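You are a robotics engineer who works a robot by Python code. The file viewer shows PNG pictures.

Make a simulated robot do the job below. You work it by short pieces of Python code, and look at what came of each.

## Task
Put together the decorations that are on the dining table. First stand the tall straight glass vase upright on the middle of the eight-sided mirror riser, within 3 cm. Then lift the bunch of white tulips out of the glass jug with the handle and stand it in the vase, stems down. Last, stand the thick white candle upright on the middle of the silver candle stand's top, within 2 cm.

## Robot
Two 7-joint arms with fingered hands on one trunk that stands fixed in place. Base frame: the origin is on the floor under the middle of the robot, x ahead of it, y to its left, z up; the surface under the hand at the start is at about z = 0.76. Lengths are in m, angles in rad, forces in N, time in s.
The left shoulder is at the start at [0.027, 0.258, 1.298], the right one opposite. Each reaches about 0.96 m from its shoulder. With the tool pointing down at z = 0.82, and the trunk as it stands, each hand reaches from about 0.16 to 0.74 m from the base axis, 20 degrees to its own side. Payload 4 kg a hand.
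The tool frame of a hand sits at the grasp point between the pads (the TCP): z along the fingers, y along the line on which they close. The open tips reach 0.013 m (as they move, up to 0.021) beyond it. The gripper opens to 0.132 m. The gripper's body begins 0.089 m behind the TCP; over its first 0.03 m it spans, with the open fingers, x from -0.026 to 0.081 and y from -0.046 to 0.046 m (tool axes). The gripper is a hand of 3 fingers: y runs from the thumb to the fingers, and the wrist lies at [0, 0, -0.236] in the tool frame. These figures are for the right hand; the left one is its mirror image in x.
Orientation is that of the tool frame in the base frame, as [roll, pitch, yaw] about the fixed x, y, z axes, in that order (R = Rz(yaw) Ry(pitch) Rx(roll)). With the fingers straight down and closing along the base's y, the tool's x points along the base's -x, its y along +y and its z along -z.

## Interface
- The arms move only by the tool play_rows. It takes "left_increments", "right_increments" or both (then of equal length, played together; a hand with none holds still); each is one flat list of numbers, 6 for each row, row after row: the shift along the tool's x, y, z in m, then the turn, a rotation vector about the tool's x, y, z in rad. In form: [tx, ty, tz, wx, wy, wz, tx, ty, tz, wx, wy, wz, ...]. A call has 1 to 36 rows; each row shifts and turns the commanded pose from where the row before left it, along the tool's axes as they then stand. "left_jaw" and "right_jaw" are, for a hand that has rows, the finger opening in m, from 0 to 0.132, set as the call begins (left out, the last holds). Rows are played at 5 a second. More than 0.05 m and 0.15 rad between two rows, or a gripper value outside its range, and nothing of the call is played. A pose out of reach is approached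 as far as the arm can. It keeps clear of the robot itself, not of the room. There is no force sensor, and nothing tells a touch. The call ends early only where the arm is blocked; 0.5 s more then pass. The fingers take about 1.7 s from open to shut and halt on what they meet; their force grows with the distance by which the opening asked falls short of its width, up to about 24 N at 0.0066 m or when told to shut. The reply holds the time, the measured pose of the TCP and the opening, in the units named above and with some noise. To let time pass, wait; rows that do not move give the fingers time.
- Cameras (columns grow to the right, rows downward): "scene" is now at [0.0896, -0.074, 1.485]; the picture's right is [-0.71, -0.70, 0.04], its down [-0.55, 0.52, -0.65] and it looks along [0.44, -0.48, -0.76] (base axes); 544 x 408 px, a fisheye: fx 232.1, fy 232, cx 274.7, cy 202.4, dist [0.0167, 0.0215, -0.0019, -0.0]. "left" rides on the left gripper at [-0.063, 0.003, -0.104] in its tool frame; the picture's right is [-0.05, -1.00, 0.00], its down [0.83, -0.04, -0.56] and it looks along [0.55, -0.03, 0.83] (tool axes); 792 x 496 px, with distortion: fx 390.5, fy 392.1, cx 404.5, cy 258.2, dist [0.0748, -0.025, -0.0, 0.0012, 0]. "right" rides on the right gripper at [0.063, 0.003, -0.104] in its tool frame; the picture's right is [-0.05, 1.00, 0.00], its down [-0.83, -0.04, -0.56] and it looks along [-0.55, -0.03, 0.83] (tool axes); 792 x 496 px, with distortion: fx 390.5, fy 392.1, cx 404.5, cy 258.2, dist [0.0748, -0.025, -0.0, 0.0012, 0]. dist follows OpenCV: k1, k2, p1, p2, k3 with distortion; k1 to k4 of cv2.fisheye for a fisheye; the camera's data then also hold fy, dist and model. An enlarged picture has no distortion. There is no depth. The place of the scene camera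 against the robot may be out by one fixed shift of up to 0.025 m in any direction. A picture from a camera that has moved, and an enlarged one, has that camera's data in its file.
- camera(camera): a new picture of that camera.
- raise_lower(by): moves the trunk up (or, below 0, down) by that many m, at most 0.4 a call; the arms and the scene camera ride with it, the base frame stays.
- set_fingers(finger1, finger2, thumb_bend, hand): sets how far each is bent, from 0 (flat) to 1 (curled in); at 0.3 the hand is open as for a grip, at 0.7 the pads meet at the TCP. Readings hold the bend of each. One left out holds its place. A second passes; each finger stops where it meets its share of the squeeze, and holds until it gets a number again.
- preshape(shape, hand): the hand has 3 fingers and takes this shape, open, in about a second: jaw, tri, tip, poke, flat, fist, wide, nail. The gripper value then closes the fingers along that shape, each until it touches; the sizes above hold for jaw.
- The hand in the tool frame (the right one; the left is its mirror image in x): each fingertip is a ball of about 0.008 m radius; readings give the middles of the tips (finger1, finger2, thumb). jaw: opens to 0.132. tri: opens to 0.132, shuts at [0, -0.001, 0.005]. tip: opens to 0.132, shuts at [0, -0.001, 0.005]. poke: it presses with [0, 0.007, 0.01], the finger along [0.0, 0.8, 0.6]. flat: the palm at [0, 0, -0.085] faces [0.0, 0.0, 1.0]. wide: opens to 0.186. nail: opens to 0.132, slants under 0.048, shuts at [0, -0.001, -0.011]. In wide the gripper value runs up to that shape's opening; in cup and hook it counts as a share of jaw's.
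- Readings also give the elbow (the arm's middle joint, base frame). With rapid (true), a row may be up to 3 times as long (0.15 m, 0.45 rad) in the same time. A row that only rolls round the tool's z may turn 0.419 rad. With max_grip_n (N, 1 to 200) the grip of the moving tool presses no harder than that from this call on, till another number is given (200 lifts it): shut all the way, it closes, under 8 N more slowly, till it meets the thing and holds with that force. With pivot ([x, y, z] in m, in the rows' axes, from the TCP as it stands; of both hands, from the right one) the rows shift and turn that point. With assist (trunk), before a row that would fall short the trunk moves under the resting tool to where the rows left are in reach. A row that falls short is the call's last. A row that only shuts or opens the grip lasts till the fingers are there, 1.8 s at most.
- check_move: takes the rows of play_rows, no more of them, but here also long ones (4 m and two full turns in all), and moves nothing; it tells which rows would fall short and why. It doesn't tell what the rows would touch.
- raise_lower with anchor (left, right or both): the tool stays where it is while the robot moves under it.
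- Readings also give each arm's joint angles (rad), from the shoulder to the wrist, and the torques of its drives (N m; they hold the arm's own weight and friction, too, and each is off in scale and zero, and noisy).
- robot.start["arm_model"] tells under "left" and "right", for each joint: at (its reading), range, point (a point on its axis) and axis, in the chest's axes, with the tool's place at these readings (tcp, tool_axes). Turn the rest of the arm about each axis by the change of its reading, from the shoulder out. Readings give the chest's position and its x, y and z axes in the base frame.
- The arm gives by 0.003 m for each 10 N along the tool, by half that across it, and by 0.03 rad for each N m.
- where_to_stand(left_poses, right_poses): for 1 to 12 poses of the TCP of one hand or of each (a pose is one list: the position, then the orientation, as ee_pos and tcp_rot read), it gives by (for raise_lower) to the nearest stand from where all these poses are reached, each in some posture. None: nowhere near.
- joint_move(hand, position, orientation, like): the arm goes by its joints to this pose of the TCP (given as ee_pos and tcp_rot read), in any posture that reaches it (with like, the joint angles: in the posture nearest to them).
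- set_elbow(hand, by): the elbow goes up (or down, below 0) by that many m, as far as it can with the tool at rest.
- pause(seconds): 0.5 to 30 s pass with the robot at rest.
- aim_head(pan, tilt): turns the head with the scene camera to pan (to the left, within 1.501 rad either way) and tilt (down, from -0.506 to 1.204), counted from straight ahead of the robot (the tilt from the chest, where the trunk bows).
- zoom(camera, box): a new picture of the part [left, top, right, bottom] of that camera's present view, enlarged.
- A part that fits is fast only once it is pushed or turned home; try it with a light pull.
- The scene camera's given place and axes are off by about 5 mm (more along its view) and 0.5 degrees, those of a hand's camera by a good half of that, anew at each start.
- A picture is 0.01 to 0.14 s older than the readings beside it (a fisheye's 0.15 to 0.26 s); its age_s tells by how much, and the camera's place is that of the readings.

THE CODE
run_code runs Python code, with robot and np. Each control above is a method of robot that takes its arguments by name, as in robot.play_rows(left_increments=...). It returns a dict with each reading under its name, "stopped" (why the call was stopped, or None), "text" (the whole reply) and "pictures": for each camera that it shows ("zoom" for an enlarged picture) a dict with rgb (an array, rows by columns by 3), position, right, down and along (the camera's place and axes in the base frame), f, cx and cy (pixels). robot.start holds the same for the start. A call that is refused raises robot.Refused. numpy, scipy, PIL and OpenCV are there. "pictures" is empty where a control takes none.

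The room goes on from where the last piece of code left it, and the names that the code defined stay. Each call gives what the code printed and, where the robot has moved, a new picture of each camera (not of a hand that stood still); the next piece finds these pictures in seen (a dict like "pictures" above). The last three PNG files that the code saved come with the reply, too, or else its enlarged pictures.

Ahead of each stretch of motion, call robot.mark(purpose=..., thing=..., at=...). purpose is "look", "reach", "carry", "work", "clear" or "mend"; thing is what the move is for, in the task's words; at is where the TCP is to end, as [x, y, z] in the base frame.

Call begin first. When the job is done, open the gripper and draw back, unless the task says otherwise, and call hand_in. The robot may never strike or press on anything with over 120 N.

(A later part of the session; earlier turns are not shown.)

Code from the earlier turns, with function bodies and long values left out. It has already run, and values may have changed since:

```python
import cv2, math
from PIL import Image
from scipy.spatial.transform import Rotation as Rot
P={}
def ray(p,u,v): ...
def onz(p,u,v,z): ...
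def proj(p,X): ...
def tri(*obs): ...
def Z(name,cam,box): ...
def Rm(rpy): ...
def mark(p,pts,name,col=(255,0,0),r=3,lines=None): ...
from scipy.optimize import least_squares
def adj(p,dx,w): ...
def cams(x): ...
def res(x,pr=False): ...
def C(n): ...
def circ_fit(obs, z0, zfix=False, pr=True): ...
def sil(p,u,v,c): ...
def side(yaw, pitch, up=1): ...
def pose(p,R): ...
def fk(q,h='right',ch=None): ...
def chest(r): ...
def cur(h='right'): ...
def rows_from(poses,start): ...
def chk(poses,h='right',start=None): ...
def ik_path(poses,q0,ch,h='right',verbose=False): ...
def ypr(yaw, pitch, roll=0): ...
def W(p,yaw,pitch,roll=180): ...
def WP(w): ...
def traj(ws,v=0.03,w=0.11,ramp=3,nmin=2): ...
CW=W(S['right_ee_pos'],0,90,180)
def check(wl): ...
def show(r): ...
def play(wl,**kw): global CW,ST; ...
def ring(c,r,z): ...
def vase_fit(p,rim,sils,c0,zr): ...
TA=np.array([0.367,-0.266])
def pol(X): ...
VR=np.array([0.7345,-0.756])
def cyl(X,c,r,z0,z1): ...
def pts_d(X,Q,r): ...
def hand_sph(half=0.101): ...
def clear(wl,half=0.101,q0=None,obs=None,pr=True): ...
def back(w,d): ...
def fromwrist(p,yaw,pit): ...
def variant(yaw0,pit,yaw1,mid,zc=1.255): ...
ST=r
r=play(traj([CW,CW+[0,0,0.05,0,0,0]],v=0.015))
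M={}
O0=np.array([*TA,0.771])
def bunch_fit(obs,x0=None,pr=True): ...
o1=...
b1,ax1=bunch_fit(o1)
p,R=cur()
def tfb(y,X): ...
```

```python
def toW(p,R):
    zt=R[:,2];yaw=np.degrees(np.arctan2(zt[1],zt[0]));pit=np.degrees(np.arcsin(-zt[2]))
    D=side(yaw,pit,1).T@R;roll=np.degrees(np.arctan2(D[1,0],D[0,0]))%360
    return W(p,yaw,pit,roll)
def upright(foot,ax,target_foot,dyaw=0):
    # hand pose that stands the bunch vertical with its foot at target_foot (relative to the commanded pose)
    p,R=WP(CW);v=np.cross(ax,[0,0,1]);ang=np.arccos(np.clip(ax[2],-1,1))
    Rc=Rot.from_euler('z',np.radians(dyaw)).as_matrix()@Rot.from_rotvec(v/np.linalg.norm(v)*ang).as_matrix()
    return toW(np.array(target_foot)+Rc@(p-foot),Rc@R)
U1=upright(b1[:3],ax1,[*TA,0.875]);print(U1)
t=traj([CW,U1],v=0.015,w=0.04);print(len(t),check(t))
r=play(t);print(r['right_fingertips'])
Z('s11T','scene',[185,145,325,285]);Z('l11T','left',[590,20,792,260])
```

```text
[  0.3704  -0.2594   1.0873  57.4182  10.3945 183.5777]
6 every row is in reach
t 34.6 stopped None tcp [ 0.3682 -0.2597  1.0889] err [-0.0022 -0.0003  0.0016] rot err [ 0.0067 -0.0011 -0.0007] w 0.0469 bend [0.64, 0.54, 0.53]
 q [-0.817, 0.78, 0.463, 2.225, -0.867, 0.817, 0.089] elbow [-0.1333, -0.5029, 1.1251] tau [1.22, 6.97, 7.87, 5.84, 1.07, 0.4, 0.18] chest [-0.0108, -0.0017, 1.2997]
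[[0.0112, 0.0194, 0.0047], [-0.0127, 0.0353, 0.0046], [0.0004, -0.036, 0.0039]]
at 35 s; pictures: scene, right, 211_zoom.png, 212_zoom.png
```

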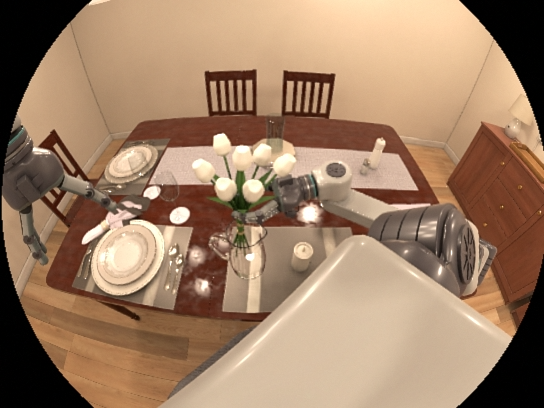

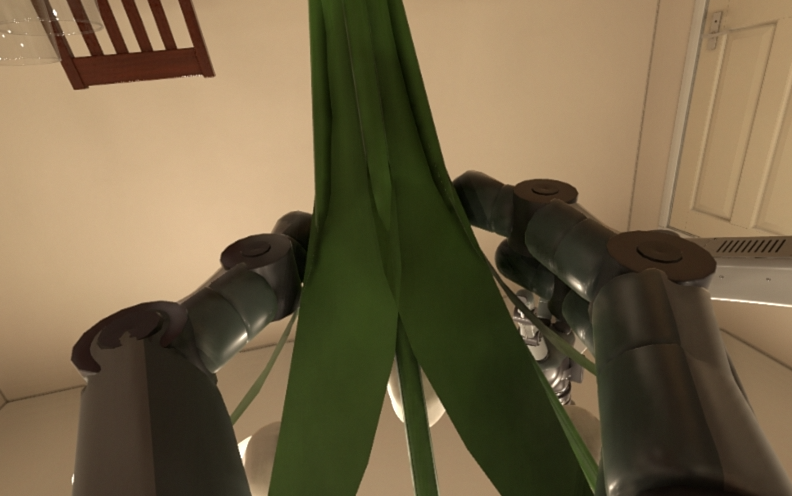

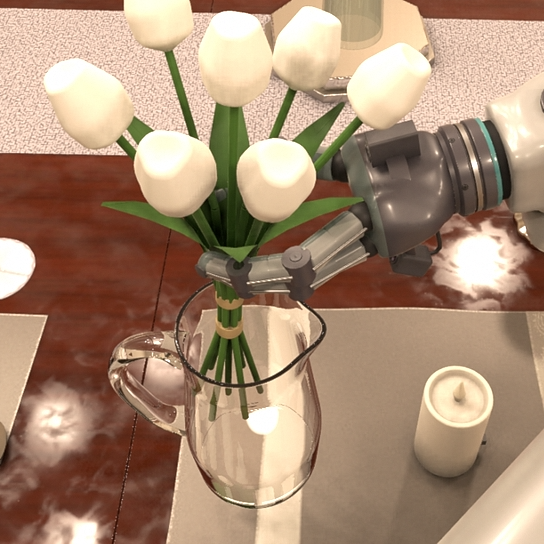

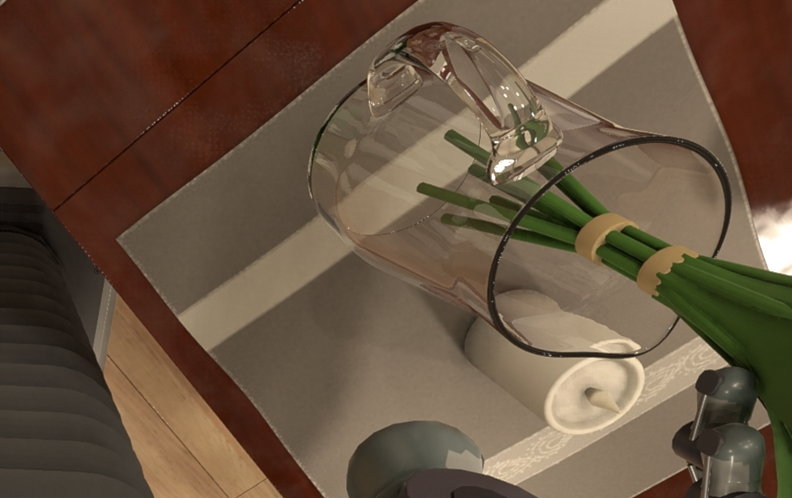

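```python
P['r12']=seen['right']
# refine band places in the model from the last fit
def inv(y,X): return Rot.from_rotvec(y[3:]).inv().apply(np.array(X)-y[:3])+O0
M['bl']=inv(b1,tri((C('s10T'),229,331),(C('l10T'),572,207))[0]);M['bu']=inv(b1,tri((C('s10T'),231,306),(C('l10T'),625,238))[0]);print(M['bl'],M['bu'])
o2=[(C('s11T'),dict(bl=(229,326),bu=(230,298),e55=(195,390),e120=(212,420),e180=(245,417),e240=(260,392),ec=(228,393),hB=(235,60),hC=(307,49),hD=(389,86),hE=(89,103),hF=(175,173),hG=(276,180),l87=(102,204),l217=(365,198),l270=(345,102),l150=(238,262))),
    (C('l11T'),dict(bl=(603,237),bu=(667,271),e55=(447,134),e120=(419,188),e180=(443,218),ec=(471,169),e240=(491,200)))]
b2,ax2=bunch_fit(o2,b1)
p,R=cur();print('tcp',p,'foot in tool',R.T@(b2[:3]-p),'axis in tool',R.T@ax2)
print([pol(tfb(b2,M[k])) for k in ('e0','e55','e120','e180','e240')])
```

```text
[ 0.368  -0.2669  0.8715] [ 0.3682 -0.2661  0.9072]
foot [ 0.3801 -0.2514  0.8762] axis [-0.0675 -0.072   0.9951] tilt deg 5.66491370320093 rotvec [ 0.0747 -0.0648 -0.079 ]
[('bl', 0.5), ('bu', 1.2), ('e55', 5.0), ('e120', 1.1), ('e180', 0.2), ('e240', 0.5), ('ec', 2.2), ('hB', 0.4), ('hC', 0.9), ('hD', 0.7), ('hE', 0.0), ('hF', 0.4), ('hG', 0.7), ('l87', 2.5), ('l217', 1.2), ('l270', 1.8), ('l150', 1.1), ('bl', 0.3), ('bu', 1.5), ('e55', 1.4), ('e120', 2.6), ('e180', 2.0), ('ec', 1.3), ('e240', 2.9)]
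tcp [ 0.3682 -0.2597  1.0889] foot in tool [ 0.2063 -0.019   0.0503] axis in tool [-0.9597  0.0808 -0.269 ]
[array([ 0.04 , 16.081,  0.878]), array([ 0.045, 49.939,  0.879]), array([ 0.037, 83.918,  0.877]), array([  0.02 , 127.986,   0.875]), array([   0.009, -107.875,    0.873])]
at 35 s; pictures: none, as the robot has not moved
```

```python
U2=upright(b2[:3],ax2,[*TA,0.905]);print(U2)
t=traj([CW,U2],v=0.015,w=0.04);print(len(t),check(t))
r=play(t);print(r['right_fingertips'])
Z('s12T','scene',[185,135,325,275]);Z('l12T','left',[590,20,792,260])
```

```text
[  0.3716  -0.2588   1.1163  57.665   15.9609 184.6587]
5 every row is in reach
t 36.0 stopped None tcp [ 0.3696 -0.2573  1.1178] err [-0.002   0.0015  0.0015] rot err [ 0.0035 -0.0011 -0.0041] w 0.0469 bend [0.64, 0.54, 0.53]
 q [-0.867, 0.88, 0.609, 2.288, -0.93, 0.796, 0.311] elbow [-0.1184, -0.5333, 1.1515] tau [1.45, 6.75, 7.59, 4.97, 1.2, 0.19, -0.04] chest [-0.0108, -0.0014, 1.2978]
[[0.0112, 0.0194, 0.0047], [-0.0127, 0.0353, 0.0046], [0.0004, -0.036, 0.0039]]
at 36 s; pictures: scene, right, 216_zoom.png, 217_zoom.png
```

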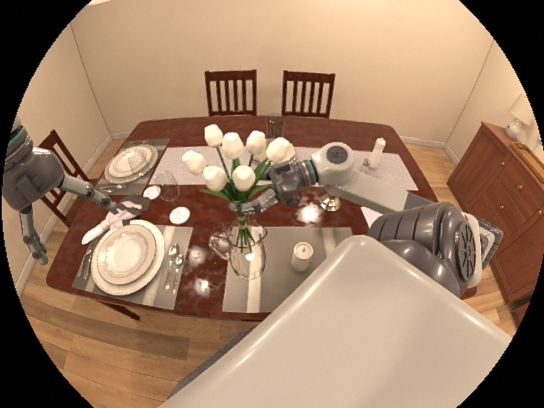

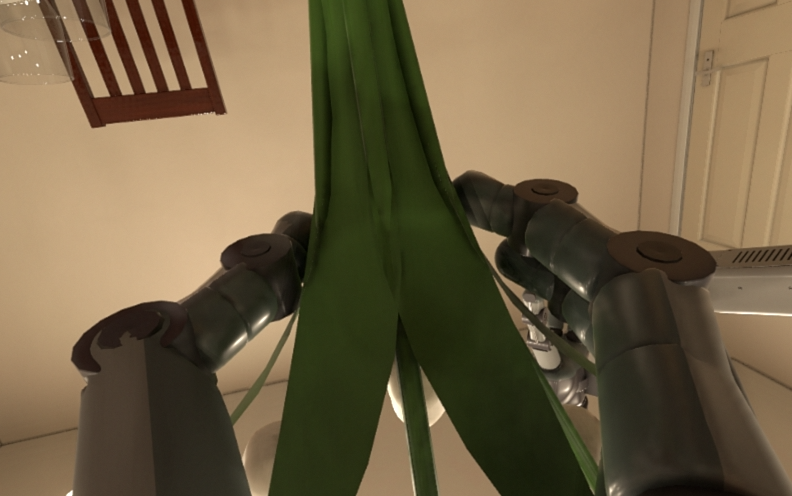

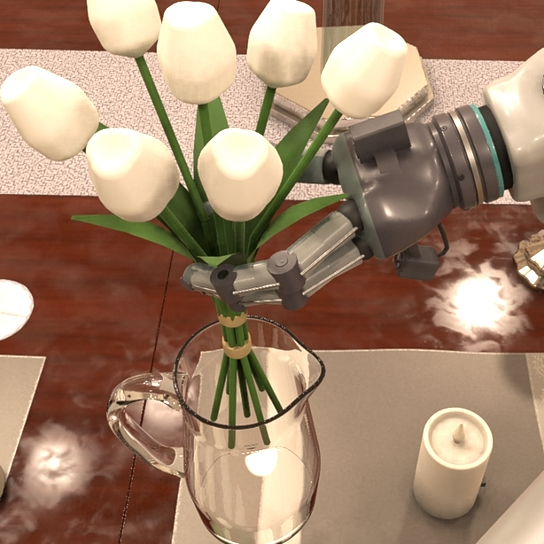

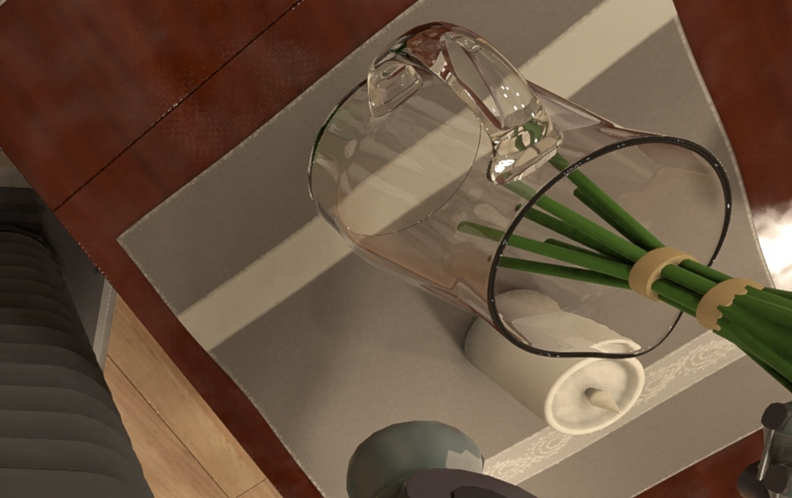

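```python
P['r13']=seen['right']
o3=[(C('s12T'),dict(bl=(236,348),bu=(233,318),e55=(213,420),e120=(231,447),e180=(267,443),e240=(280,412),ec=(247,416),hB=(197,52),hC=(281,42),hD=(364,70),hE=(49,113),hF=(133,174),hG=(240,174),l87=(71,217),l217=(347,197),l270=(327,98))),
    (C('l12T'),dict(bl=(658,272),bu=(725,305),e120=(460,227),e180=(488,259),ec=(515,207),e240=(546,242)))]
b3,ax3=bunch_fit(o3,b2)
p,R=cur();print('tcp',p,'foot in tool',R.T@(b3[:3]-p),'axis in tool',R.T@ax3)
pc,Rc_=WP(CW);print('foot in cmd tool',Rc_.T@(b3[:3]-pc))
E=np.array([tfb(b3,M[k]) for k in ('e0','e55','e120','e180','e240')]);print([pol(e) for e in E])
print(circ_fit([('s8V',[(202,85),(222,58),(275,46),(325,62),(350,94),(330,116),(275,122),(225,108)])],0.986,True))
print(circ_fit([('s8V',[(206,345),(220,365),(265,378),(310,368),(329,345)])],0.801,True))
print('riser',np.array([onz(C('s8V'),*q,0.801) for q in [(186,254),(301,248),(398,292),(420,365),(348,425),(217,434),(118,382),(106,310)]]).mean(0))
FT=np.array([0.2063,-0.019,0.0503])
for yaw1,mid in [(-15,(0.55,-0.48,35)),(-25,(0.55,-0.48,22)),(-20,(0.58,-0.45,20)),(-30,(0.55,-0.48,10))]:
    L=upright(b3[:3],ax3,[*TA,1.005]);Mi=upright(b3[:3],ax3,[*mid[:2],1.03],mid[2]-CW[3]);AB=upright(b3[:3],ax3,[*VR,1.005],yaw1-CW[3]);IN=AB-[0,0,0.195,0,0,0]
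    seq=traj([CW,L,Mi,AB],v=0.04,w=0.12)+traj([AB,IN],v=0.045,ramp=1)
    print(yaw1,len(seq),AB,check(seq))
```

```text
foot [ 0.3674 -0.2651  0.9039] axis [-0.0041  0.0072  1.    ] tilt deg 0.47655434985020145 rotvec [-0.0071 -0.0043 -0.0696]
[('bl', 1.0), ('bu', 1.2), ('e55', 1.8), ('e120', 2.3), ('e180', 2.2), ('e240', 1.3), ('ec', 3.0), ('hB', 0.6), ('hC', 0.6), ('hD', 0.6), ('hE', 0.5), ('hF', 0.7), ('hG', 0.2), ('l87', 1.3), ('l217', 1.5), ('l270', 0.9), ('bl', 1.1), ('bu', 1.7), ('e120', 2.5), ('e180', 1.6), ('ec', 2.1), ('e240', 0.4)]
tcp [ 0.3696 -0.2573  1.1178] foot in tool [ 0.2071 -0.0194  0.0506] axis in tool [-0.9596  0.0865 -0.2678]
foot in cmd tool [ 0.2057 -0.0165  0.0511]
[array([ 0.026, -5.197,  0.904]), array([ 0.027, 52.428,  0.904]), array([  0.025, 111.469,   0.904]), array([  0.025, 175.596,   0.904]), array([   0.028, -124.071,    0.904])]
[ 0.736  -0.763   0.0451] rms 0.00179571470970232
[ 0.736  -0.763   0.0451]
[ 0.733  -0.7599  0.043 ] rms 0.0004475267583525621
[ 0.733  -0.7599  0.043 ]
riser [ 0.7383 -0.7607  0.801 ]
-15 26 [  0.7405  -0.7595   1.2175 -14.881   15.7344 185.0945] every row is in reach
-25 26 [  0.7398  -0.7605   1.2175 -24.881   15.7344 185.0945] every row is in reach
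-20 26 [  0.7402  -0.76     1.2175 -19.881   15.7344 185.0945] every row is in reach
-30 26 [  0.7394  -0.761    1.2175 -29.881   15.7344 185.0945] every row is in reach
at 36 s; pictures: scene
```

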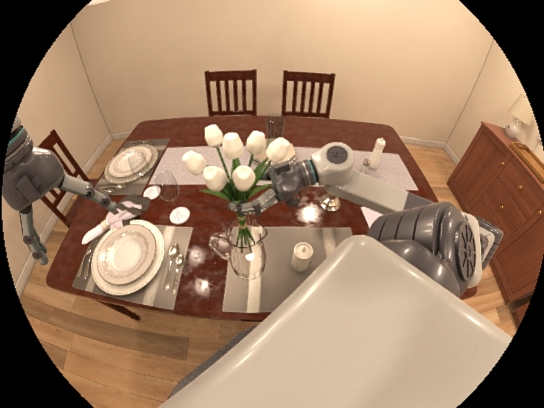

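```python
BIAS=np.array([-0.0015,0.0003,0.0011])
def upright(foot,ax,target_foot,dyaw=0):
    p,R=WP(CW);p=p+BIAS;v=np.cross(ax,[0,0,1]);ang=np.arccos(np.clip(ax[2],-1,1))
    Rc=Rot.from_euler('z',np.radians(dyaw)).as_matrix()@Rot.from_rotvec(v/max(np.linalg.norm(v),1e-9)*ang).as_matrix()
    return toW(np.array(target_foot)+Rc@(p-foot)-BIAS,Rc@R)
pc,Rc_=WP(CW);INH=(Rc_.T@(b3[:3]-pc-BIAS),Rc_.T@Rot.from_rotvec(b3[3:]).as_matrix())
VR=np.array([0.7345,-0.757])
L=upright(b3[:3],ax3,[*TA,1.0]);Mi=upright(b3[:3],ax3,[0.56,-0.48,1.03],23-CW[3]);AB=upright(b3[:3],ax3,[*VR,1.006],-22-CW[3])
t=traj([CW,L,Mi,AB],v=0.028,w=0.09);print(len(t),check(t+[AB-[0,0,d,0,0,0] for d in (0.05,0.1,0.15,0.2)]))
for a in t[:9]: print(a.round(3))
r=play(t);print(r['right_fingertips'])
Z('s13V','scene',[240,85,320,165]);Z('s13W','scene',[220,20,360,160])
```

```text
28 every row is in reach
[  0.372  -0.259   1.123  57.685  15.944 184.691]
[  0.372  -0.259   1.144  57.729  15.892 184.79 ]
[  0.372  -0.259   1.172  57.765  15.823 184.924]
[  0.372  -0.26    1.2    57.782  15.757 185.052]
[  0.38   -0.271   1.221  56.506  15.734 185.095]
[  0.399  -0.29    1.227  53.437  15.734 185.095]
[  0.418  -0.31    1.231  50.251  15.734 185.095]
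[  0.437  -0.33    1.234  47.015  15.734 185.095]
[  0.456  -0.351   1.236  43.743  15.734 185.095]
t 42.8 stopped None tcp [ 0.7387 -0.7595  1.222 ] err [-0.0029  0.0005  0.0035] rot err [ 0.0058 -0.0004  0.0035] w 0.0457 bend [0.64, 0.54, 0.54]
 q [-0.995, 1.969, 0.6, 0.944, -0.74, 0.017, 1.285] elbow [0.1651, -0.5648, 1.3447] tau [12.21, 9.28, 9.82, -3.71, 0.78, -0.43, 0.1] chest [-0.0086, -0.0029, 1.2972]
[[0.0112, 0.0194, 0.0047], [-0.0127, 0.0353, 0.0046], [-0.0001, -0.0353, 0.0034]]
at 43 s; pictures: scene, right, 226_zoom.png, 227_zoom.png
```

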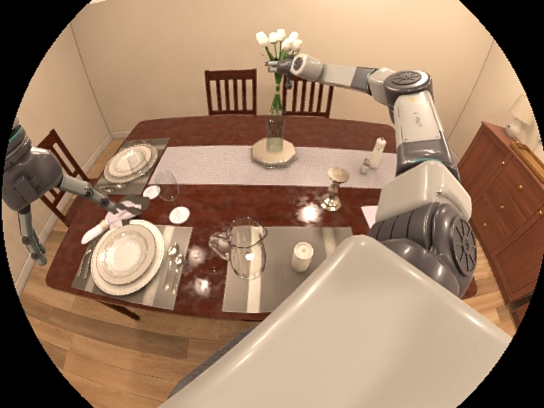

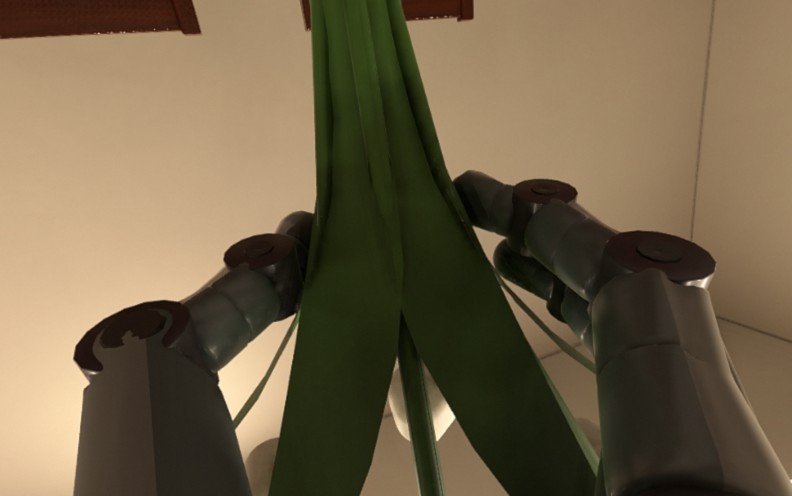

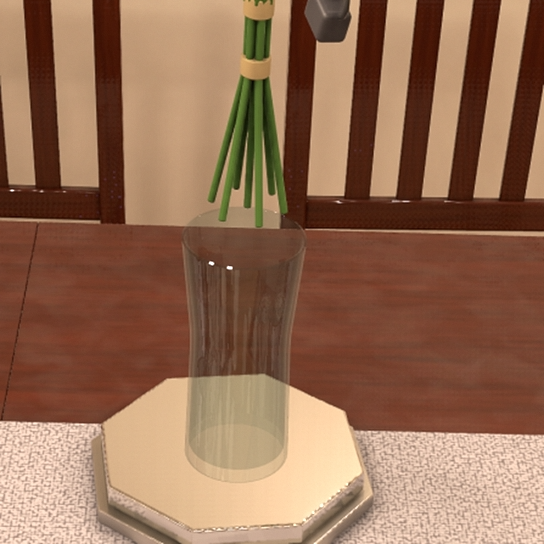

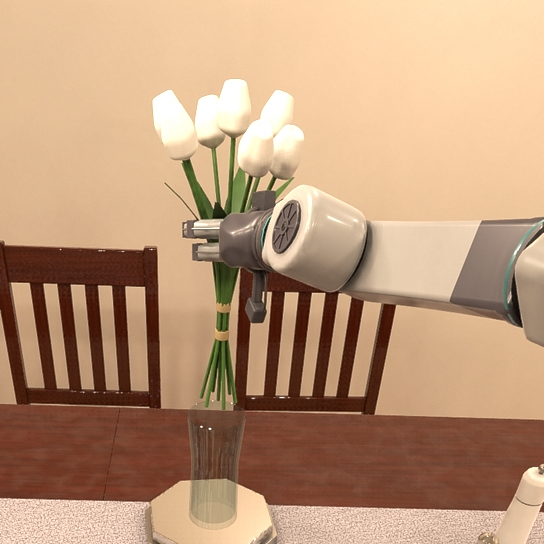

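```python
P['r14']=seen['right']
Z('s13F','scene',[258,82,298,128])
g=lambda a: np.clip((a/255.)**0.55*255,0,255).astype(np.uint8)
Image.fromarray(np.hstack([cv2.resize(g(P[n]['rgb'][260:496,210:630]),None,fx=1.6,fy=1.6) for n in('r13','r14')])).save('a.png')
p,R=cur();bp=np.r_[p+R@INH[0],Rot.from_matrix(R@INH[1]).as_rotvec()];print('pred',bp,R@INH[1][:,2])
keys=list(M.keys())
mark(C('s13F'),np.vstack([[tfb(bp,M[k]) for k in keys],ring(VR,0.045,0.986)]),'b.png',r=2)
mark(C('s13W'),np.vstack([[tfb(bp,M[k]) for k in keys],ring(VR,0.045,0.986)]),'c.png',r=2)
for n in('s13F','s13W'): print(n,{k:proj(C(n),tfb(bp,M[k]))[0].round().tolist() for k in keys})
print({k:proj(P['r13'],tfb(b3,M[k]))[0].round().tolist() for k in keys})
```

```text
pred [ 0.7332 -0.7556  1.0084  0.005   0.0039 -1.4565] [-0.0003 -0.0058  1.    ]
s13F {'bl': [259.0, 154.0], 'bu': [262.0, 68.0], 'e55': [231.0, 344.0], 'e120': [198.0, 362.0], 'e180': [215.0, 389.0], 'e240': [269.0, 397.0], 'ec': [246.0, 370.0], 'e0': [281.0, 351.0], 'hA': [416.0, -532.0], 'hB': [288.0, -577.0], 'hC': [445.0, -455.0], 'hD': [358.0, -482.0], 'hE': [211.0, -516.0], 'hF': [89.0, -531.0], 'hG': [109.0, -513.0], 'l87': [120.0, -408.0], 'l20': [333.0, -348.0], 'l217': [235.0, -299.0], 'l150': [64.0, -346.0], 'l270': [443.0, -310.0]}
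s13W {'bl': [219.0, 335.0], 'bu': [220.0, 308.0], 'e55': [210.0, 395.0], 'e120': [200.0, 401.0], 'e180': [205.0, 410.0], 'e240': [222.0, 412.0], 'ec': [215.0, 404.0], 'e0': [226.0, 398.0], 'hA': [269.0, 117.0], 'hB': [228.0, 103.0], 'hC': [278.0, 142.0], 'hD': [251.0, 133.0], 'hE': [204.0, 122.0], 'hF': [165.0, 118.0], 'hG': [171.0, 123.0], 'l87': [175.0, 157.0], 'l20': [243.0, 176.0], 'l217': [212.0, 191.0], 'l150': [157.0, 176.0], 'l270': [278.0, 188.0]}
{'bl': [314.0, -318.0], 'bu': [349.0, -89.0], 'e55': [458.0, 590.0], 'e120': [548.0, 3226.0], 'e180': [3150.0, 67111.0], 'e240': [115984.0, 751742.0], 'ec': [2111.0, 12194.0], 'e0': [1085.0, 2914.0], 'hA': [289.0, 476.0], 'hB': [450.0, 584.0], 'hC': [292.0, 732.0], 'hD': [524.0, 953.0], 'hE': [428.0, 392.0], 'hF': [577.0, 459.0], 'hG': [667.0, 581.0], 'l87': [497.0, 337.0], 'l20': [319.0, 340.0], 'l217': [722.0, 741.0], 'l150': [676.0, 413.0], 'l270': [248.0, 788.0]}
at 43 s; pictures: a.png, b.png, c.png
```

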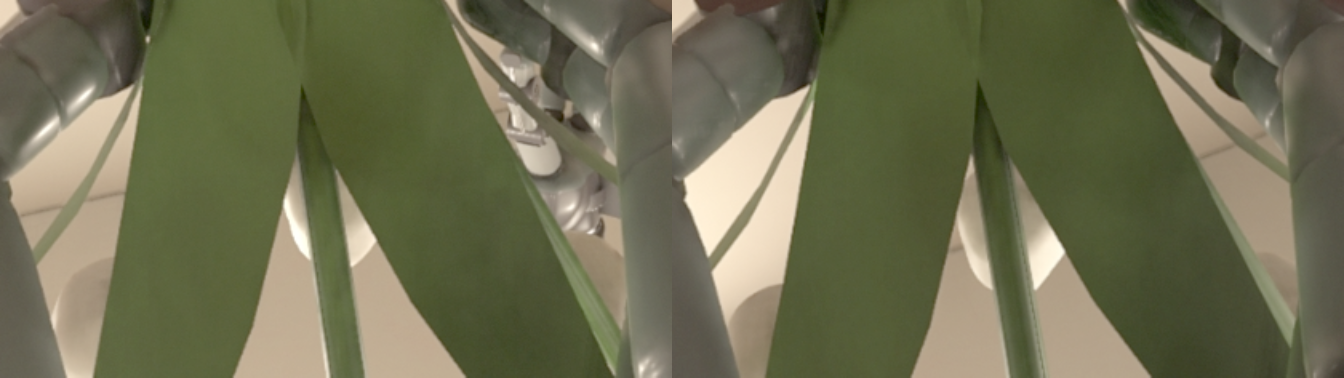

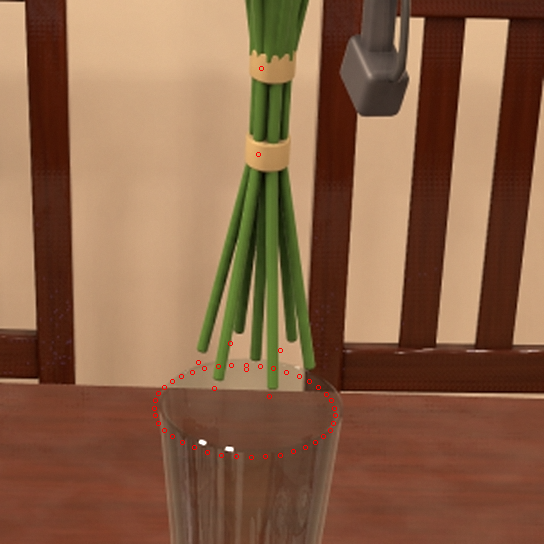

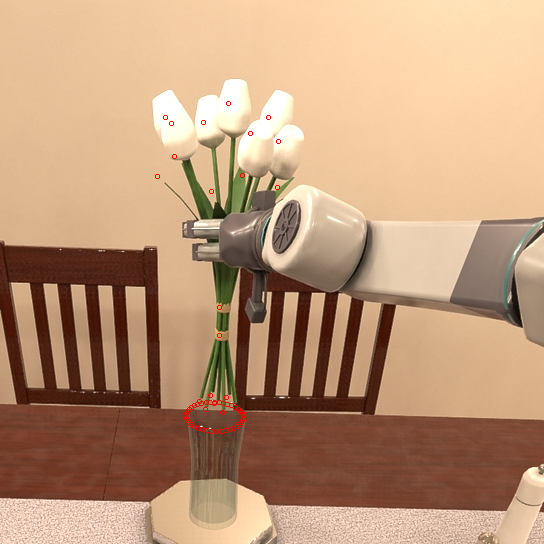

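```python
def bp_model(pic,q,guess,y):
    o,d=ray(pic,*q);X=tfb(y,guess);return inv(y,o+d*((X-o)@d))
def cy(r,a,z): return np.array([TA[0]+r*np.cos(np.radians(a)),TA[1]+r*np.sin(np.radians(a)),z])
# use tool-relative camera to avoid reading noise
def handcam(pic,p,R):
    q=dict(pic);q['position']=p+R@np.array([0.063,0.003,-0.104])
    q['right']=R@HC[0];q['down']=R@HC[1];q['along']=R@HC[2];return q
p,R=cur();HC=[R.T@P['r14'][k] for k in('right','down','along')]
pH=p.copy();RH=R.copy()
hc=handcam(P['r14'],p,R)
ref={'xE':((417,427),M['hE']+[0.003,0.005,0.025]),'xs':((399,315),cy(0.026,-123,0.995)),'xk1':((367.5,463),cy(0.043,-103,1.022)),'xk2':((468,448),cy(0.043,-143,1.022)),'xA':((272,422),M['hA']-[0,0,0.025]),'xF':((569,404),M['hF']-[0,0,0.025])}
for k,(q,gs) in ref.items(): M[k]=bp_model(hc,q,gs,bp);print(k,M[k]-gs)
# scene offset from the vase
print(proj(C('s13F'),ring(VR,0.045,0.986)).min(0),proj(C('s13F'),ring(VR,0.045,0.986)).max(0))
def sh_(n,du,dv):
    q=C(n);k=q['f']/P['s13F']['f'];q['cx']=q['cx']+du*k;q['cy']=q['cy']+dv*k;return q
for du,dv in((0,0),(3,-3)):
  o4=[(sh_('s13F',du,dv),dict(bl=(268,155),bu=(272,68),e55=(238,332),e120=(202,350),e180=(219,378),e240=(272,387),ec=(256,358),e0=(291,341))),
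    (sh_('s13W',du,dv),dict(hB=(235,108),hA=(278,116),hC=(288,152),hD=(257,148),hE=(209,121),hG=(177,131),l150=(164,182))),
    (hc,dict(xE=(424,441),xs=(402,312),xk1=(371,464),xk2=(475,448),xA=(271,437.5),xF=(582,418)))]
  b4,ax4=bunch_fit(o4,bp);print('foot-VR',b4[:2]-VR)
bunch_fit(o4[2:],bp)
```

```text
xE [ 0.008  -0.0063  0.0007]
xs [ 0.0038 -0.0019 -0.0012]
xk1 [ 0.001  -0.0001 -0.0007]
xk2 [ 0.0069 -0.0032 -0.0002]
xA [ 0.004  -0.0004 -0.0045]
xF [ 0.003   0.0014 -0.0024]
[154.0223 365.4569] [335.4586 457.5885]
foot [ 0.7402 -0.767   1.007 ] axis [-0.0518  0.0459  0.9976] tilt deg 3.9684190927003065 rotvec [ 0.0002 -0.0758 -1.4553]
[('bl', 1.5), ('bu', 1.7), ('e55', 0.8), ('e120', 1.6), ('e180', 1.7), ('e240', 1.9), ('ec', 2.1), ('e0', 2.5), ('hB', 2.2), ('hA', 3.4), ('hC', 4.2), ('hD', 2.2), ('hE', 1.5), ('hG', 1.7), ('l150', 5.0), ('xE', 4.0), ('xs', 3.1), ('xk1', 3.1), ('xk2', 2.2), ('xA', 2.3), ('xF', 0.8)]
foot-VR [ 0.0057 -0.01  ]
foot [ 0.7401 -0.7649  1.0062] axis [-0.0528  0.0409  0.9978] tilt deg 3.8318091411990585 rotvec [ 0.005  -0.073  -1.4548]
[('bl', 1.3), ('bu', 1.3), ('e55', 0.8), ('e120', 1.6), ('e180', 1.6), ('e240', 1.9), ('ec', 2.0), ('e0', 2.5), ('hB', 1.6), ('hA', 3.0), ('hC', 3.7), ('hD', 1.8), ('hE', 1.0), ('hG', 1.2), ('l150', 4.1), ('xE', 3.7), ('xs', 2.6), ('xk1', 2.7), ('xk2', 1.5), ('xA', 2.0), ('xF', 0.3)]
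foot-VR [ 0.0056 -0.0079]
foot [ 0.7409 -0.7602  1.0077] axis [-0.044   0.025   0.9987] tilt deg 2.9029016252641546 rotvec [ 0.0116 -0.0542 -1.4523]
[('xE', 1.2), ('xs', 0.3), ('xk1', 0.5), ('xk2', 0.5), ('xA', 1.0), ('xF', 0.9)]
at 43 s; pictures: none, as the robot has not moved
```

```python
foot=np.array([*(VR+[0.0034,-0.0079]),1.007]);ax=np.array([-0.047,0.036,1]);ax/=np.linalg.norm(ax)
# measured pose here is about (-0.0014,0,0.0024) off commanded+BIAS
D0=upright(foot,ax,[*VR,0.995]);D1=upright(foot,ax,[*VR,0.93]);D2=upright(foot,ax,[*VR,0.808]);print(D0,D1,D2)
t=traj([CW,D0,D1],v=0.015,w=0.03);tb=traj([D1,D2],v=0.015)
print(len(t),len(tb),check(t+tb))
for o in ik_path([WP(a) for a in t+tb],ST['right_joint angles'],chest(ST))[::2]: print(o[0].round(2),o[1].round(2),round(o[3],3))
```

```text
[  0.7481  -0.7597   1.2062 -21.594   18.996  186.0558] [  0.7481  -0.7597   1.1412 -21.594   18.996  186.0558] [  0.7481  -0.7597   1.0192 -21.594   18.996  186.0558]
9 11 right hand would fall short: row 6, 7, 8, 11, 12, 13, 14, 15, 17 (row 6: joint 1 at its end (1 is at the shoulder); short by 0.008 m and 0.0 rad; another posture of the arm reaches the last pose; with assist the robot looks for a place from which the rows are in reach)
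[-1.09  1.98  0.7   0.9  -0.72  0.03  1.25] [ 0.18 -0.56  1.34] 0.0
[-1.12  2.01  0.71  0.85 -0.69  0.09  1.25] [ 0.19 -0.56  1.34] 0.0
[-1.15  2.    0.75  0.88 -0.49  0.03  1.04] [ 0.19 -0.56  1.33] 0.067
[-1.15  1.95  0.87  0.92 -0.44 -0.02  0.94] [ 0.17 -0.56  1.33] 0.203
[-1.15  1.89  0.85  0.96 -0.78 -0.01  1.26] [ 0.18 -0.56  1.34] 0.353
[-1.15  1.88  0.89  0.96 -0.94 -0.01  1.4 ] [ 0.17 -0.57  1.34] 0.369
[-1.15  1.87  0.97  0.95 -1.31 -0.    1.74] [ 0.16 -0.57  1.33] 0.398
[-1.15  2.31  0.18  0.67 -1.61 -0.22  2.78] [ 0.26 -0.51  1.35] 0.1
[-1.15  2.37 -0.    0.65 -1.33 -0.31  2.71] [ 0.27 -0.49  1.35] 0.172
[-1.15  2.4  -0.09  0.65 -1.17 -0.37  2.67] [ 0.27 -0.49  1.36] 0.236
at 43 s; pictures: scene
```

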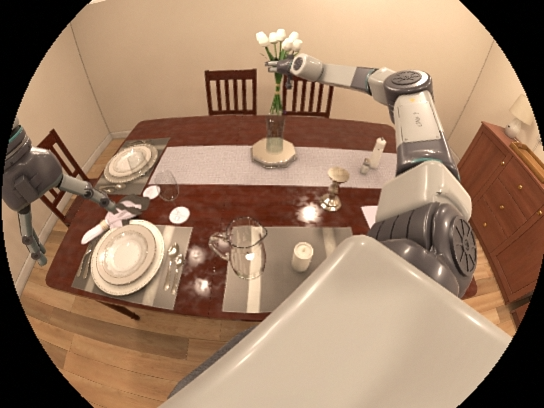

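```python
Z('l14','left',[280,60,620,460]);Image.fromarray(g(P['l14']['rgb'])).save('a.png')
for a,b in [((232,315),(327,315)),((440,318),(535,320)),((213,335),(303,335)),((461,345),(550,345)),((300,185),(352,185)),((290,395),(378,395)),((388,398),(466,398)),((205,447),(265,447)),((480,452),(575,455))]:
    X,e=tri((P['l0'],*a),(P['l8'],*b));print(a,X,e)
e1=onz(C('l0'),290,10,0.766);e2=onz(C('l0'),590,345,0.766);print(e1,e2)
print(robot.where_to_stand(right_poses=[pose(*WP(a)) for a in (D0,D1,D2)])['text'])
print(chk([WP(D0),WP(D1),WP(D2)],start=WP(CW))['text'])
```

```text
(232, 315) [0.1401 0.125  0.9875] [0.0003, 0.0003]
(440, 318) [ 0.1588 -0.1233  1.0005] [0.0002, 0.0002]
(213, 335) [0.096  0.1597 0.9782] [0.0001, 0.0001]
(461, 345) [ 0.1113 -0.1551  0.9942] [0.001, 0.001]
(300, 185) [0.1159 0.1449 0.5416] [0.0013, 0.0013]
(290, 395) [0.0373 0.0589 1.0209] [0.0003, 0.0003]
(388, 398) [-0.0083 -0.0667  0.9866] [0.0003, 0.0003]
(205, 447) [-0.2769  0.2788  0.9059] [0.0016, 0.0016]
(480, 452) [ 0.0255 -0.1776  1.0816] [0.0008, 0.0008]
[0.445  0.0724 0.766 ] [-0.1085 -0.4794  0.766 ]
by: -0.2
right hand would fall short: row 2, 3 (row 2: joint 1 at its end (1 is at the shoulder); short by 0.038 m and 0.0 rad; another posture of the arm reaches the last pose; with assist the robot looks for a place from which the rows are in reach)
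right fingertips at the last pose, as now bent (base frame): [[0.755, -0.741, 1.009], [0.768, -0.732, 1.033], [0.736, -0.793, 1.016]]
at 43 s; pictures: scene, a.png
```

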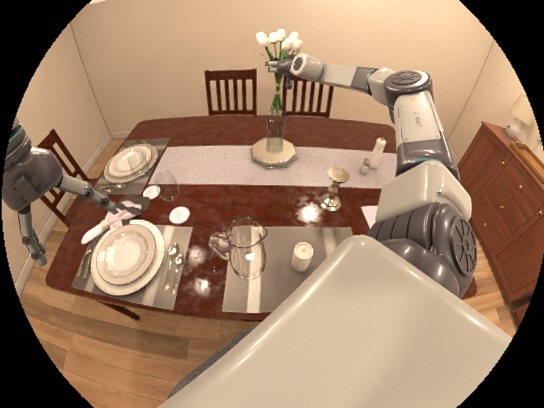

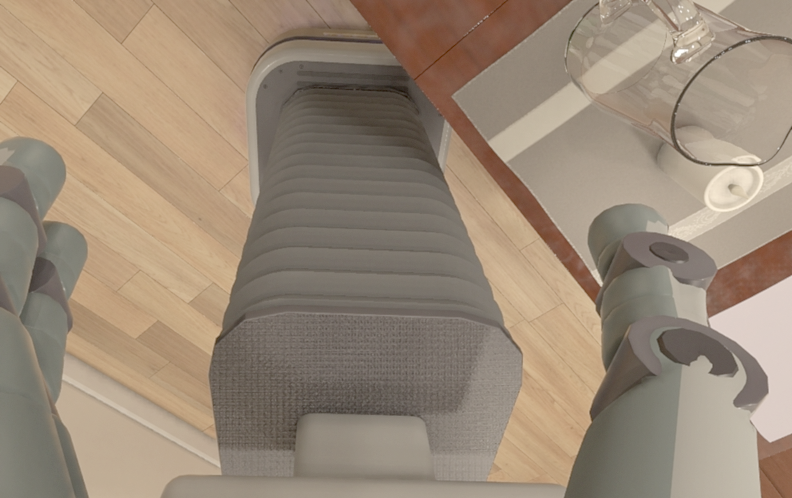

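```python
r=robot.raise_lower(by=-0.17,anchor='right');ST=r;show(r);print(r['chest axes'],r['left_ee_pos'],r['right_fingertips'],r['trunk travel left (down, up)'])
P['s15']=robot.camera(camera='scene')['pictures']['scene'];P['r15']=robot.camera(camera='right')['pictures']['right']
c=proj(C('s15'),[[*VR,1.02]])[0];print(c)
Z('s15F','scene',[int(c[0]-22),int(c[1]-28),int(c[0]+22),int(c[1]+18)]);Z('s15W','scene',[int(c[0]-70),int(max(0,c[1]-85)),int(c[0]+70),int(c[1]+55)])
print(check(traj([CW,D0,D1],v=0.015,w=0.03)+traj([D1,D2],v=0.015)))
```

```text
t 46.0 stopped None tcp [ 0.7388 -0.7605  1.2223] err [-0.0028 -0.0005  0.0038] rot err [-0.0007  0.0026  0.0035] w 0.0454 bend [0.64, 0.54, 0.54]
 q [-0.079, 2.035, 0.145, 1.044, -1.011, 0.326, 1.574] elbow [0.1642, -0.5617, 1.2527] tau [9.72, 16.74, 10.44, -3.13, 0.99, -0.47, 0.04] chest [0.0547, -0.0024, 1.1226]
[[0.9709, 0.0005, -0.2396], [0.0001, 1.0, 0.0021], [0.2396, -0.0021, 0.9709]] [0.4069, 0.0441, 1.0751] [[0.0112, 0.0194, 0.0047], [-0.0118, 0.0335, 0.0046], [-0.0001, -0.0353, 0.0034]] [-0.155, 0.307]
[289.1319  44.9589]
every row is in reach
at 46 s; pictures: scene, left, 239_zoom.png, 240_zoom.png
```

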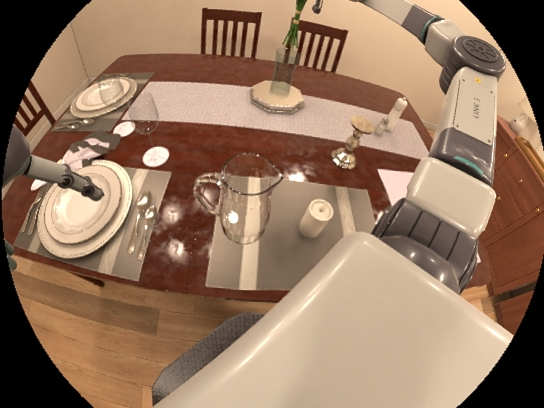

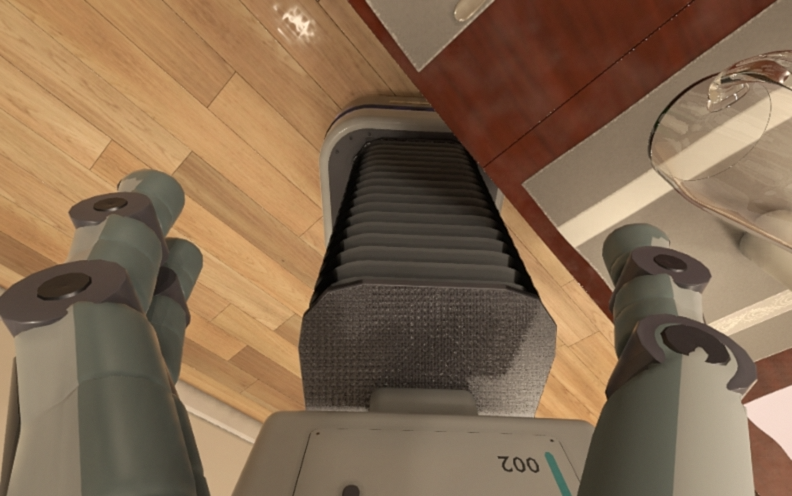

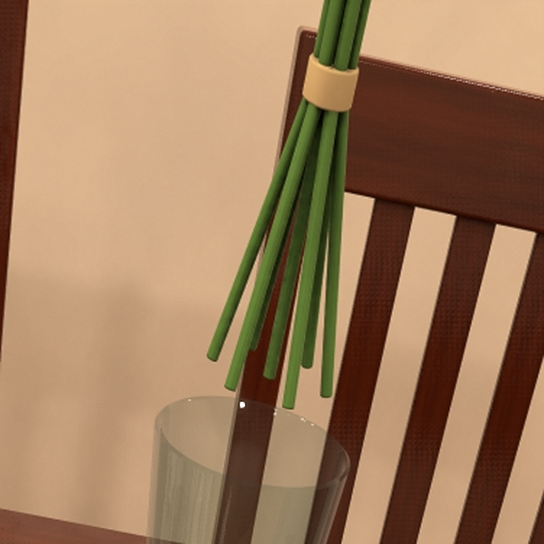

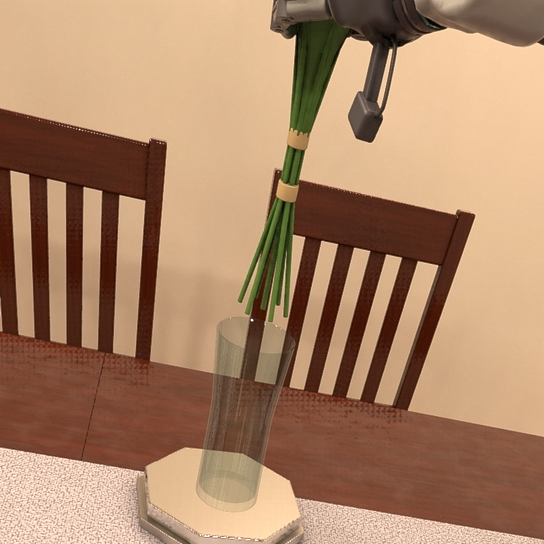

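```python
Image.fromarray(np.hstack([cv2.resize(g(P[n]['rgb'][260:496,210:630]),None,fx=1.6,fy=1.6) for n in('r14','r15')])).save('a.png')
mark(C('s15F'),np.vstack([[tfb(b4,M[k]) for k in keys],ring(VR,0.045,0.986)]),'b.png',r=2)
mark(C('s15W'),np.vstack([[tfb(b4,M[k]) for k in keys],ring(VR,0.045,0.986),ring(VR,0.042,0.80)]),'c.png',r=1)
print({k:proj(C('s15F'),tfb(b4,M[k]))[0].round().tolist() for k in keys[:8]},P['s15']['position'])
```

```text
{'bl': [321.0, 105.0], 'bu': [345.0, -17.0], 'e55': [242.0, 362.0], 'e120': [208.0, 376.0], 'e180': [226.0, 407.0], 'e240': [283.0, 426.0], 'ec': [258.0, 393.0], 'e0': [294.0, 380.0]} [ 0.187  -0.0732  1.2864]
at 46 s; pictures: a.png, b.png, c.png
```

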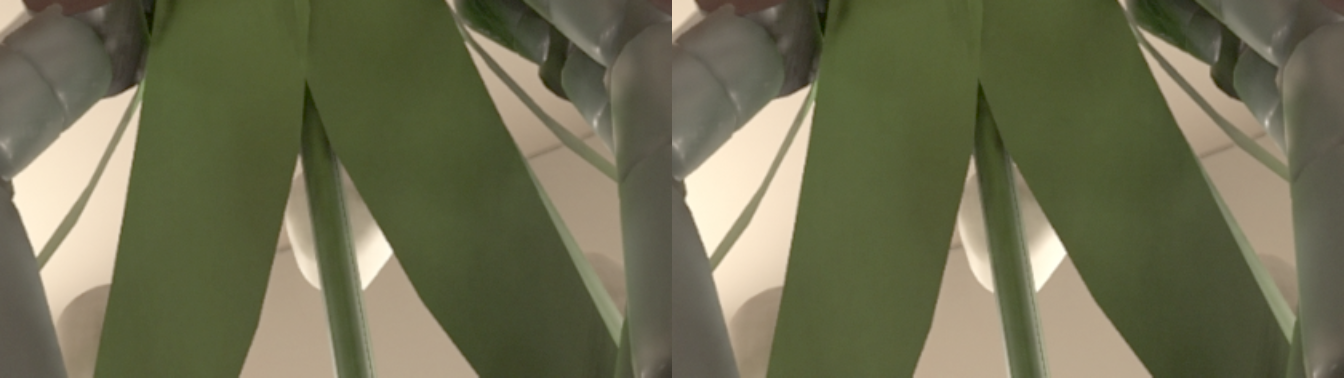

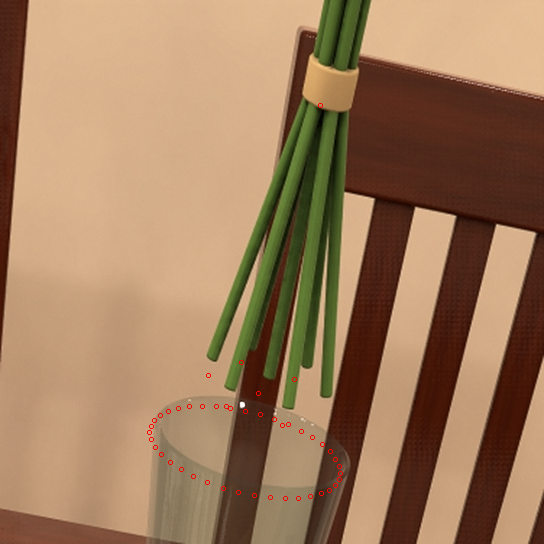

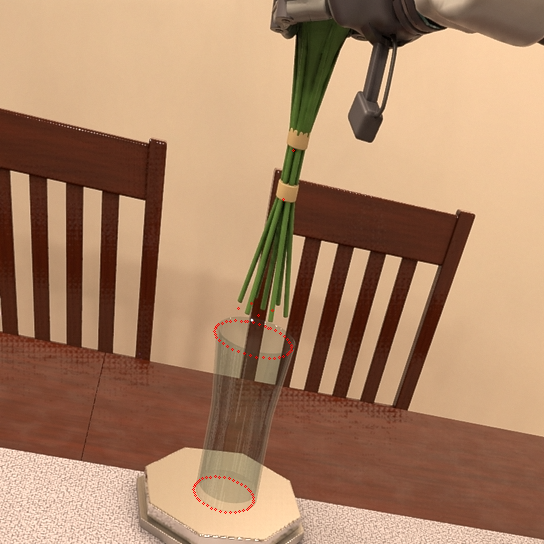

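```python
def crop(n,x0,y0,w,h,k=4):
    a=P[n]['rgb'][y0:y0+h,x0:x0+w].astype(float);lo,hi=np.percentile(a,[1,99.5])
    a=np.clip((a-lo)/(hi-lo),0,1)**0.8*255
    return cv2.resize(a.astype(np.uint8),None,fx=k,fy=k,interpolation=cv2.INTER_CUBIC)
Image.fromarray(crop('s13F',140,310,220,160)).save('a.png');Image.fromarray(crop('s15F',140,335,220,165)).save('b.png')
print(P['s13F']['f'],P['s15F']['f'],P['r14']['position'],P['r15']['position'])
```

```text
2029.4 1634.5 [ 0.6327 -0.7083  1.1888] [ 0.6321 -0.7068  1.1925]
at 46 s; pictures: a.png, b.png
```

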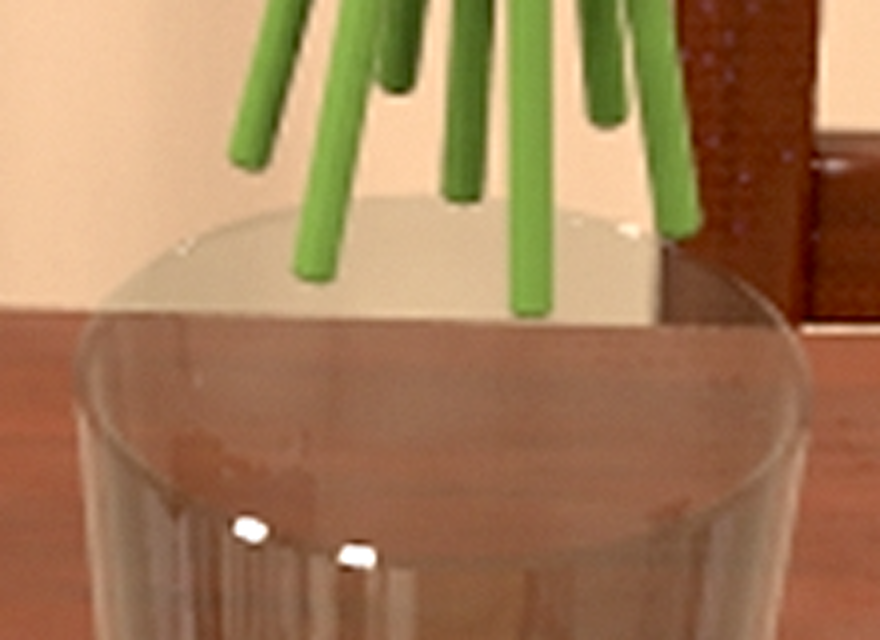

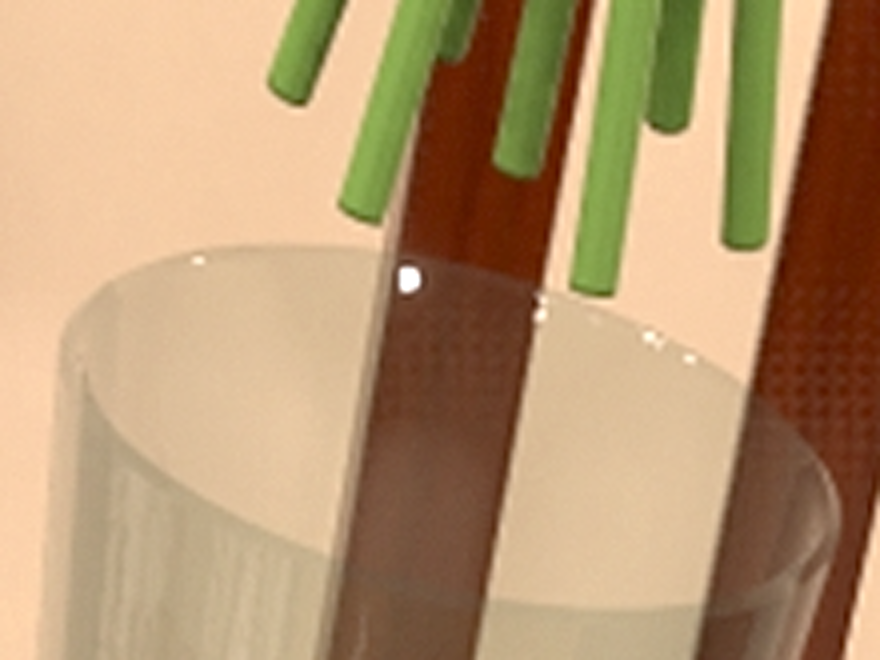

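```python
def rimcal(n,outer,inner):
    def f(y):
        q=C(n);q['cx']+=y[0];q['cy']+=y[1]
        return [np.hypot(*(onz(q,*a,0.986)[:2]-VR))-0.0448 for a in outer]+[np.hypot(*(onz(q,*a,0.986)[:2]-VR))-0.0418 for a in inner]
    s=least_squares(f,[0,0]);q=C(n);q['cx']+=s.x[0];q['cy']+=s.x[1];print(n,s.x,np.round(s.fun*1000,1));return q
u=lambda L,x0,y0:[(x0+(a+0.5)/4-0.5,y0+(b+0.5)/4-0.5) for a,b in L]
qa=rimcal('s13F',u([(73,375),(110,295),(200,235),(400,196),(600,218),(740,272),(812,385)],140,310),u([(160,490),(430,563),(600,555),(730,505)],140,310))
qb=rimcal('s15F',u([(58,350),(120,277),(290,244),(470,268),(640,326),(745,385),(843,520)],140,335),u([(150,465),(320,555),(520,603),(690,607)],140,335))
ea=u([(462,198),(397,89),(247,165),(315,276),(531,311),(683,232),(606,123)],140,310);eb=u([(516,173),(450,58),(287,99),(360,216),(592,291),(744,244),(668,128)],140,335)
for q,e in((qa,ea),(qb,eb)):
    for zz in(1.005,1.008,1.011):
        X=np.array([onz(q,*a,zz) for a in e]);c=X.mean(0)[:2]-VR;print(zz,c,'depth',c@[0.69,-0.72],'right',c@[-0.72,-0.69],np.hypot(*(X[1:,:2]-X.mean(0)[:2]).T))
print(np.mean([tri((qa,*a),(qb,*b))[0] for a,b in zip(ea,eb)],0))
```

```text
s13F [ 6.4373 -5.2777] [1.5 1.2 1.6 1.7 1.8 2.7 0.7 3.3 1.7 2.5 2.4]
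s15F [ 6.8475 -9.5247] [1.5 0.5 1.4 1.4 1.3 1.4 1.6 2.3 1.8 1.1 1.8]
1.005 [ 0.0054 -0.0073] depth 0.009003374120785265 right 0.0011697442913496067 [0.0284 0.0274 0.0272 0.0283 0.0277 0.0271]
1.008 [ 0.0014 -0.0031] depth 0.0031590066548749392 right 0.001128871388642092 [0.0282 0.0273 0.0271 0.0281 0.0276 0.0269]
1.011 [-0.0027  0.0012] depth -0.002685360811034767 right 0.0010879984859342507 [0.0281 0.0271 0.0269 0.028  0.0274 0.0267]
1.005 [ 0.011  -0.0164] depth 0.01938989713918876 right 0.0033588613937075955 [0.0299 0.0277 0.0286 0.03   0.0273 0.0289]
1.008 [ 0.0052 -0.0092] depth 0.010205575569120955 right 0.002562639237036701 [0.0296 0.0274 0.0284 0.0297 0.0271 0.0286]
1.011 [-0.0006 -0.002 ] depth 0.0010212539990536174 right 0.0017664170803656397 [0.0293 0.0272 0.0281 0.0294 0.0268 0.0283]
[ 0.7277 -0.7513  1.0142]
at 46 s; pictures: none, as the robot has not moved
```

```python
foot=np.array([*(VR+[0.003,-0.0062]),1.008])
D0=upright(foot,ax,[*VR,0.996]);D1=upright(foot,ax,[*VR,0.925]);D2=upright(foot,ax,[*VR,0.81]);print(D0,D1,D2)
t=traj([CW,D0,D1],v=0.015,w=0.025)
print(check(t));r=play(t);print(r['right_fingertips'])
P['s16']=robot.camera(camera='scene')['pictures']['scene']
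Z('s16V','scene',[250,30,320,100])
```

```text
[  0.7485  -0.7614   1.2061 -21.594   18.996  186.0558] [  0.7485  -0.7614   1.1351 -21.594   18.996  186.0558] [  0.7485  -0.7614   1.0201 -21.594   18.996  186.0558]
every row is in reach
t 48.4 stopped None tcp [ 0.7457 -0.7601  1.1383] err [-0.0028  0.0013  0.0032] rot err [0.0041 0.001  0.0051] w 0.0454 bend [0.64, 0.54, 0.54]
 q [-0.176, 1.991, 0.12, 1.084, -0.983, 0.239, 1.578] elbow [0.1742, -0.5677, 1.2327] tau [10.22, 16.46, 10.65, -3.91, 1.02, -0.44, 0.12] chest [0.055, -0.0024, 1.1226]
[[0.0112, 0.0194, 0.0047], [-0.0118, 0.0335, 0.0046], [-0.0001, -0.0353, 0.0034]]
at 48 s; pictures: scene, right, 246_zoom.png
```

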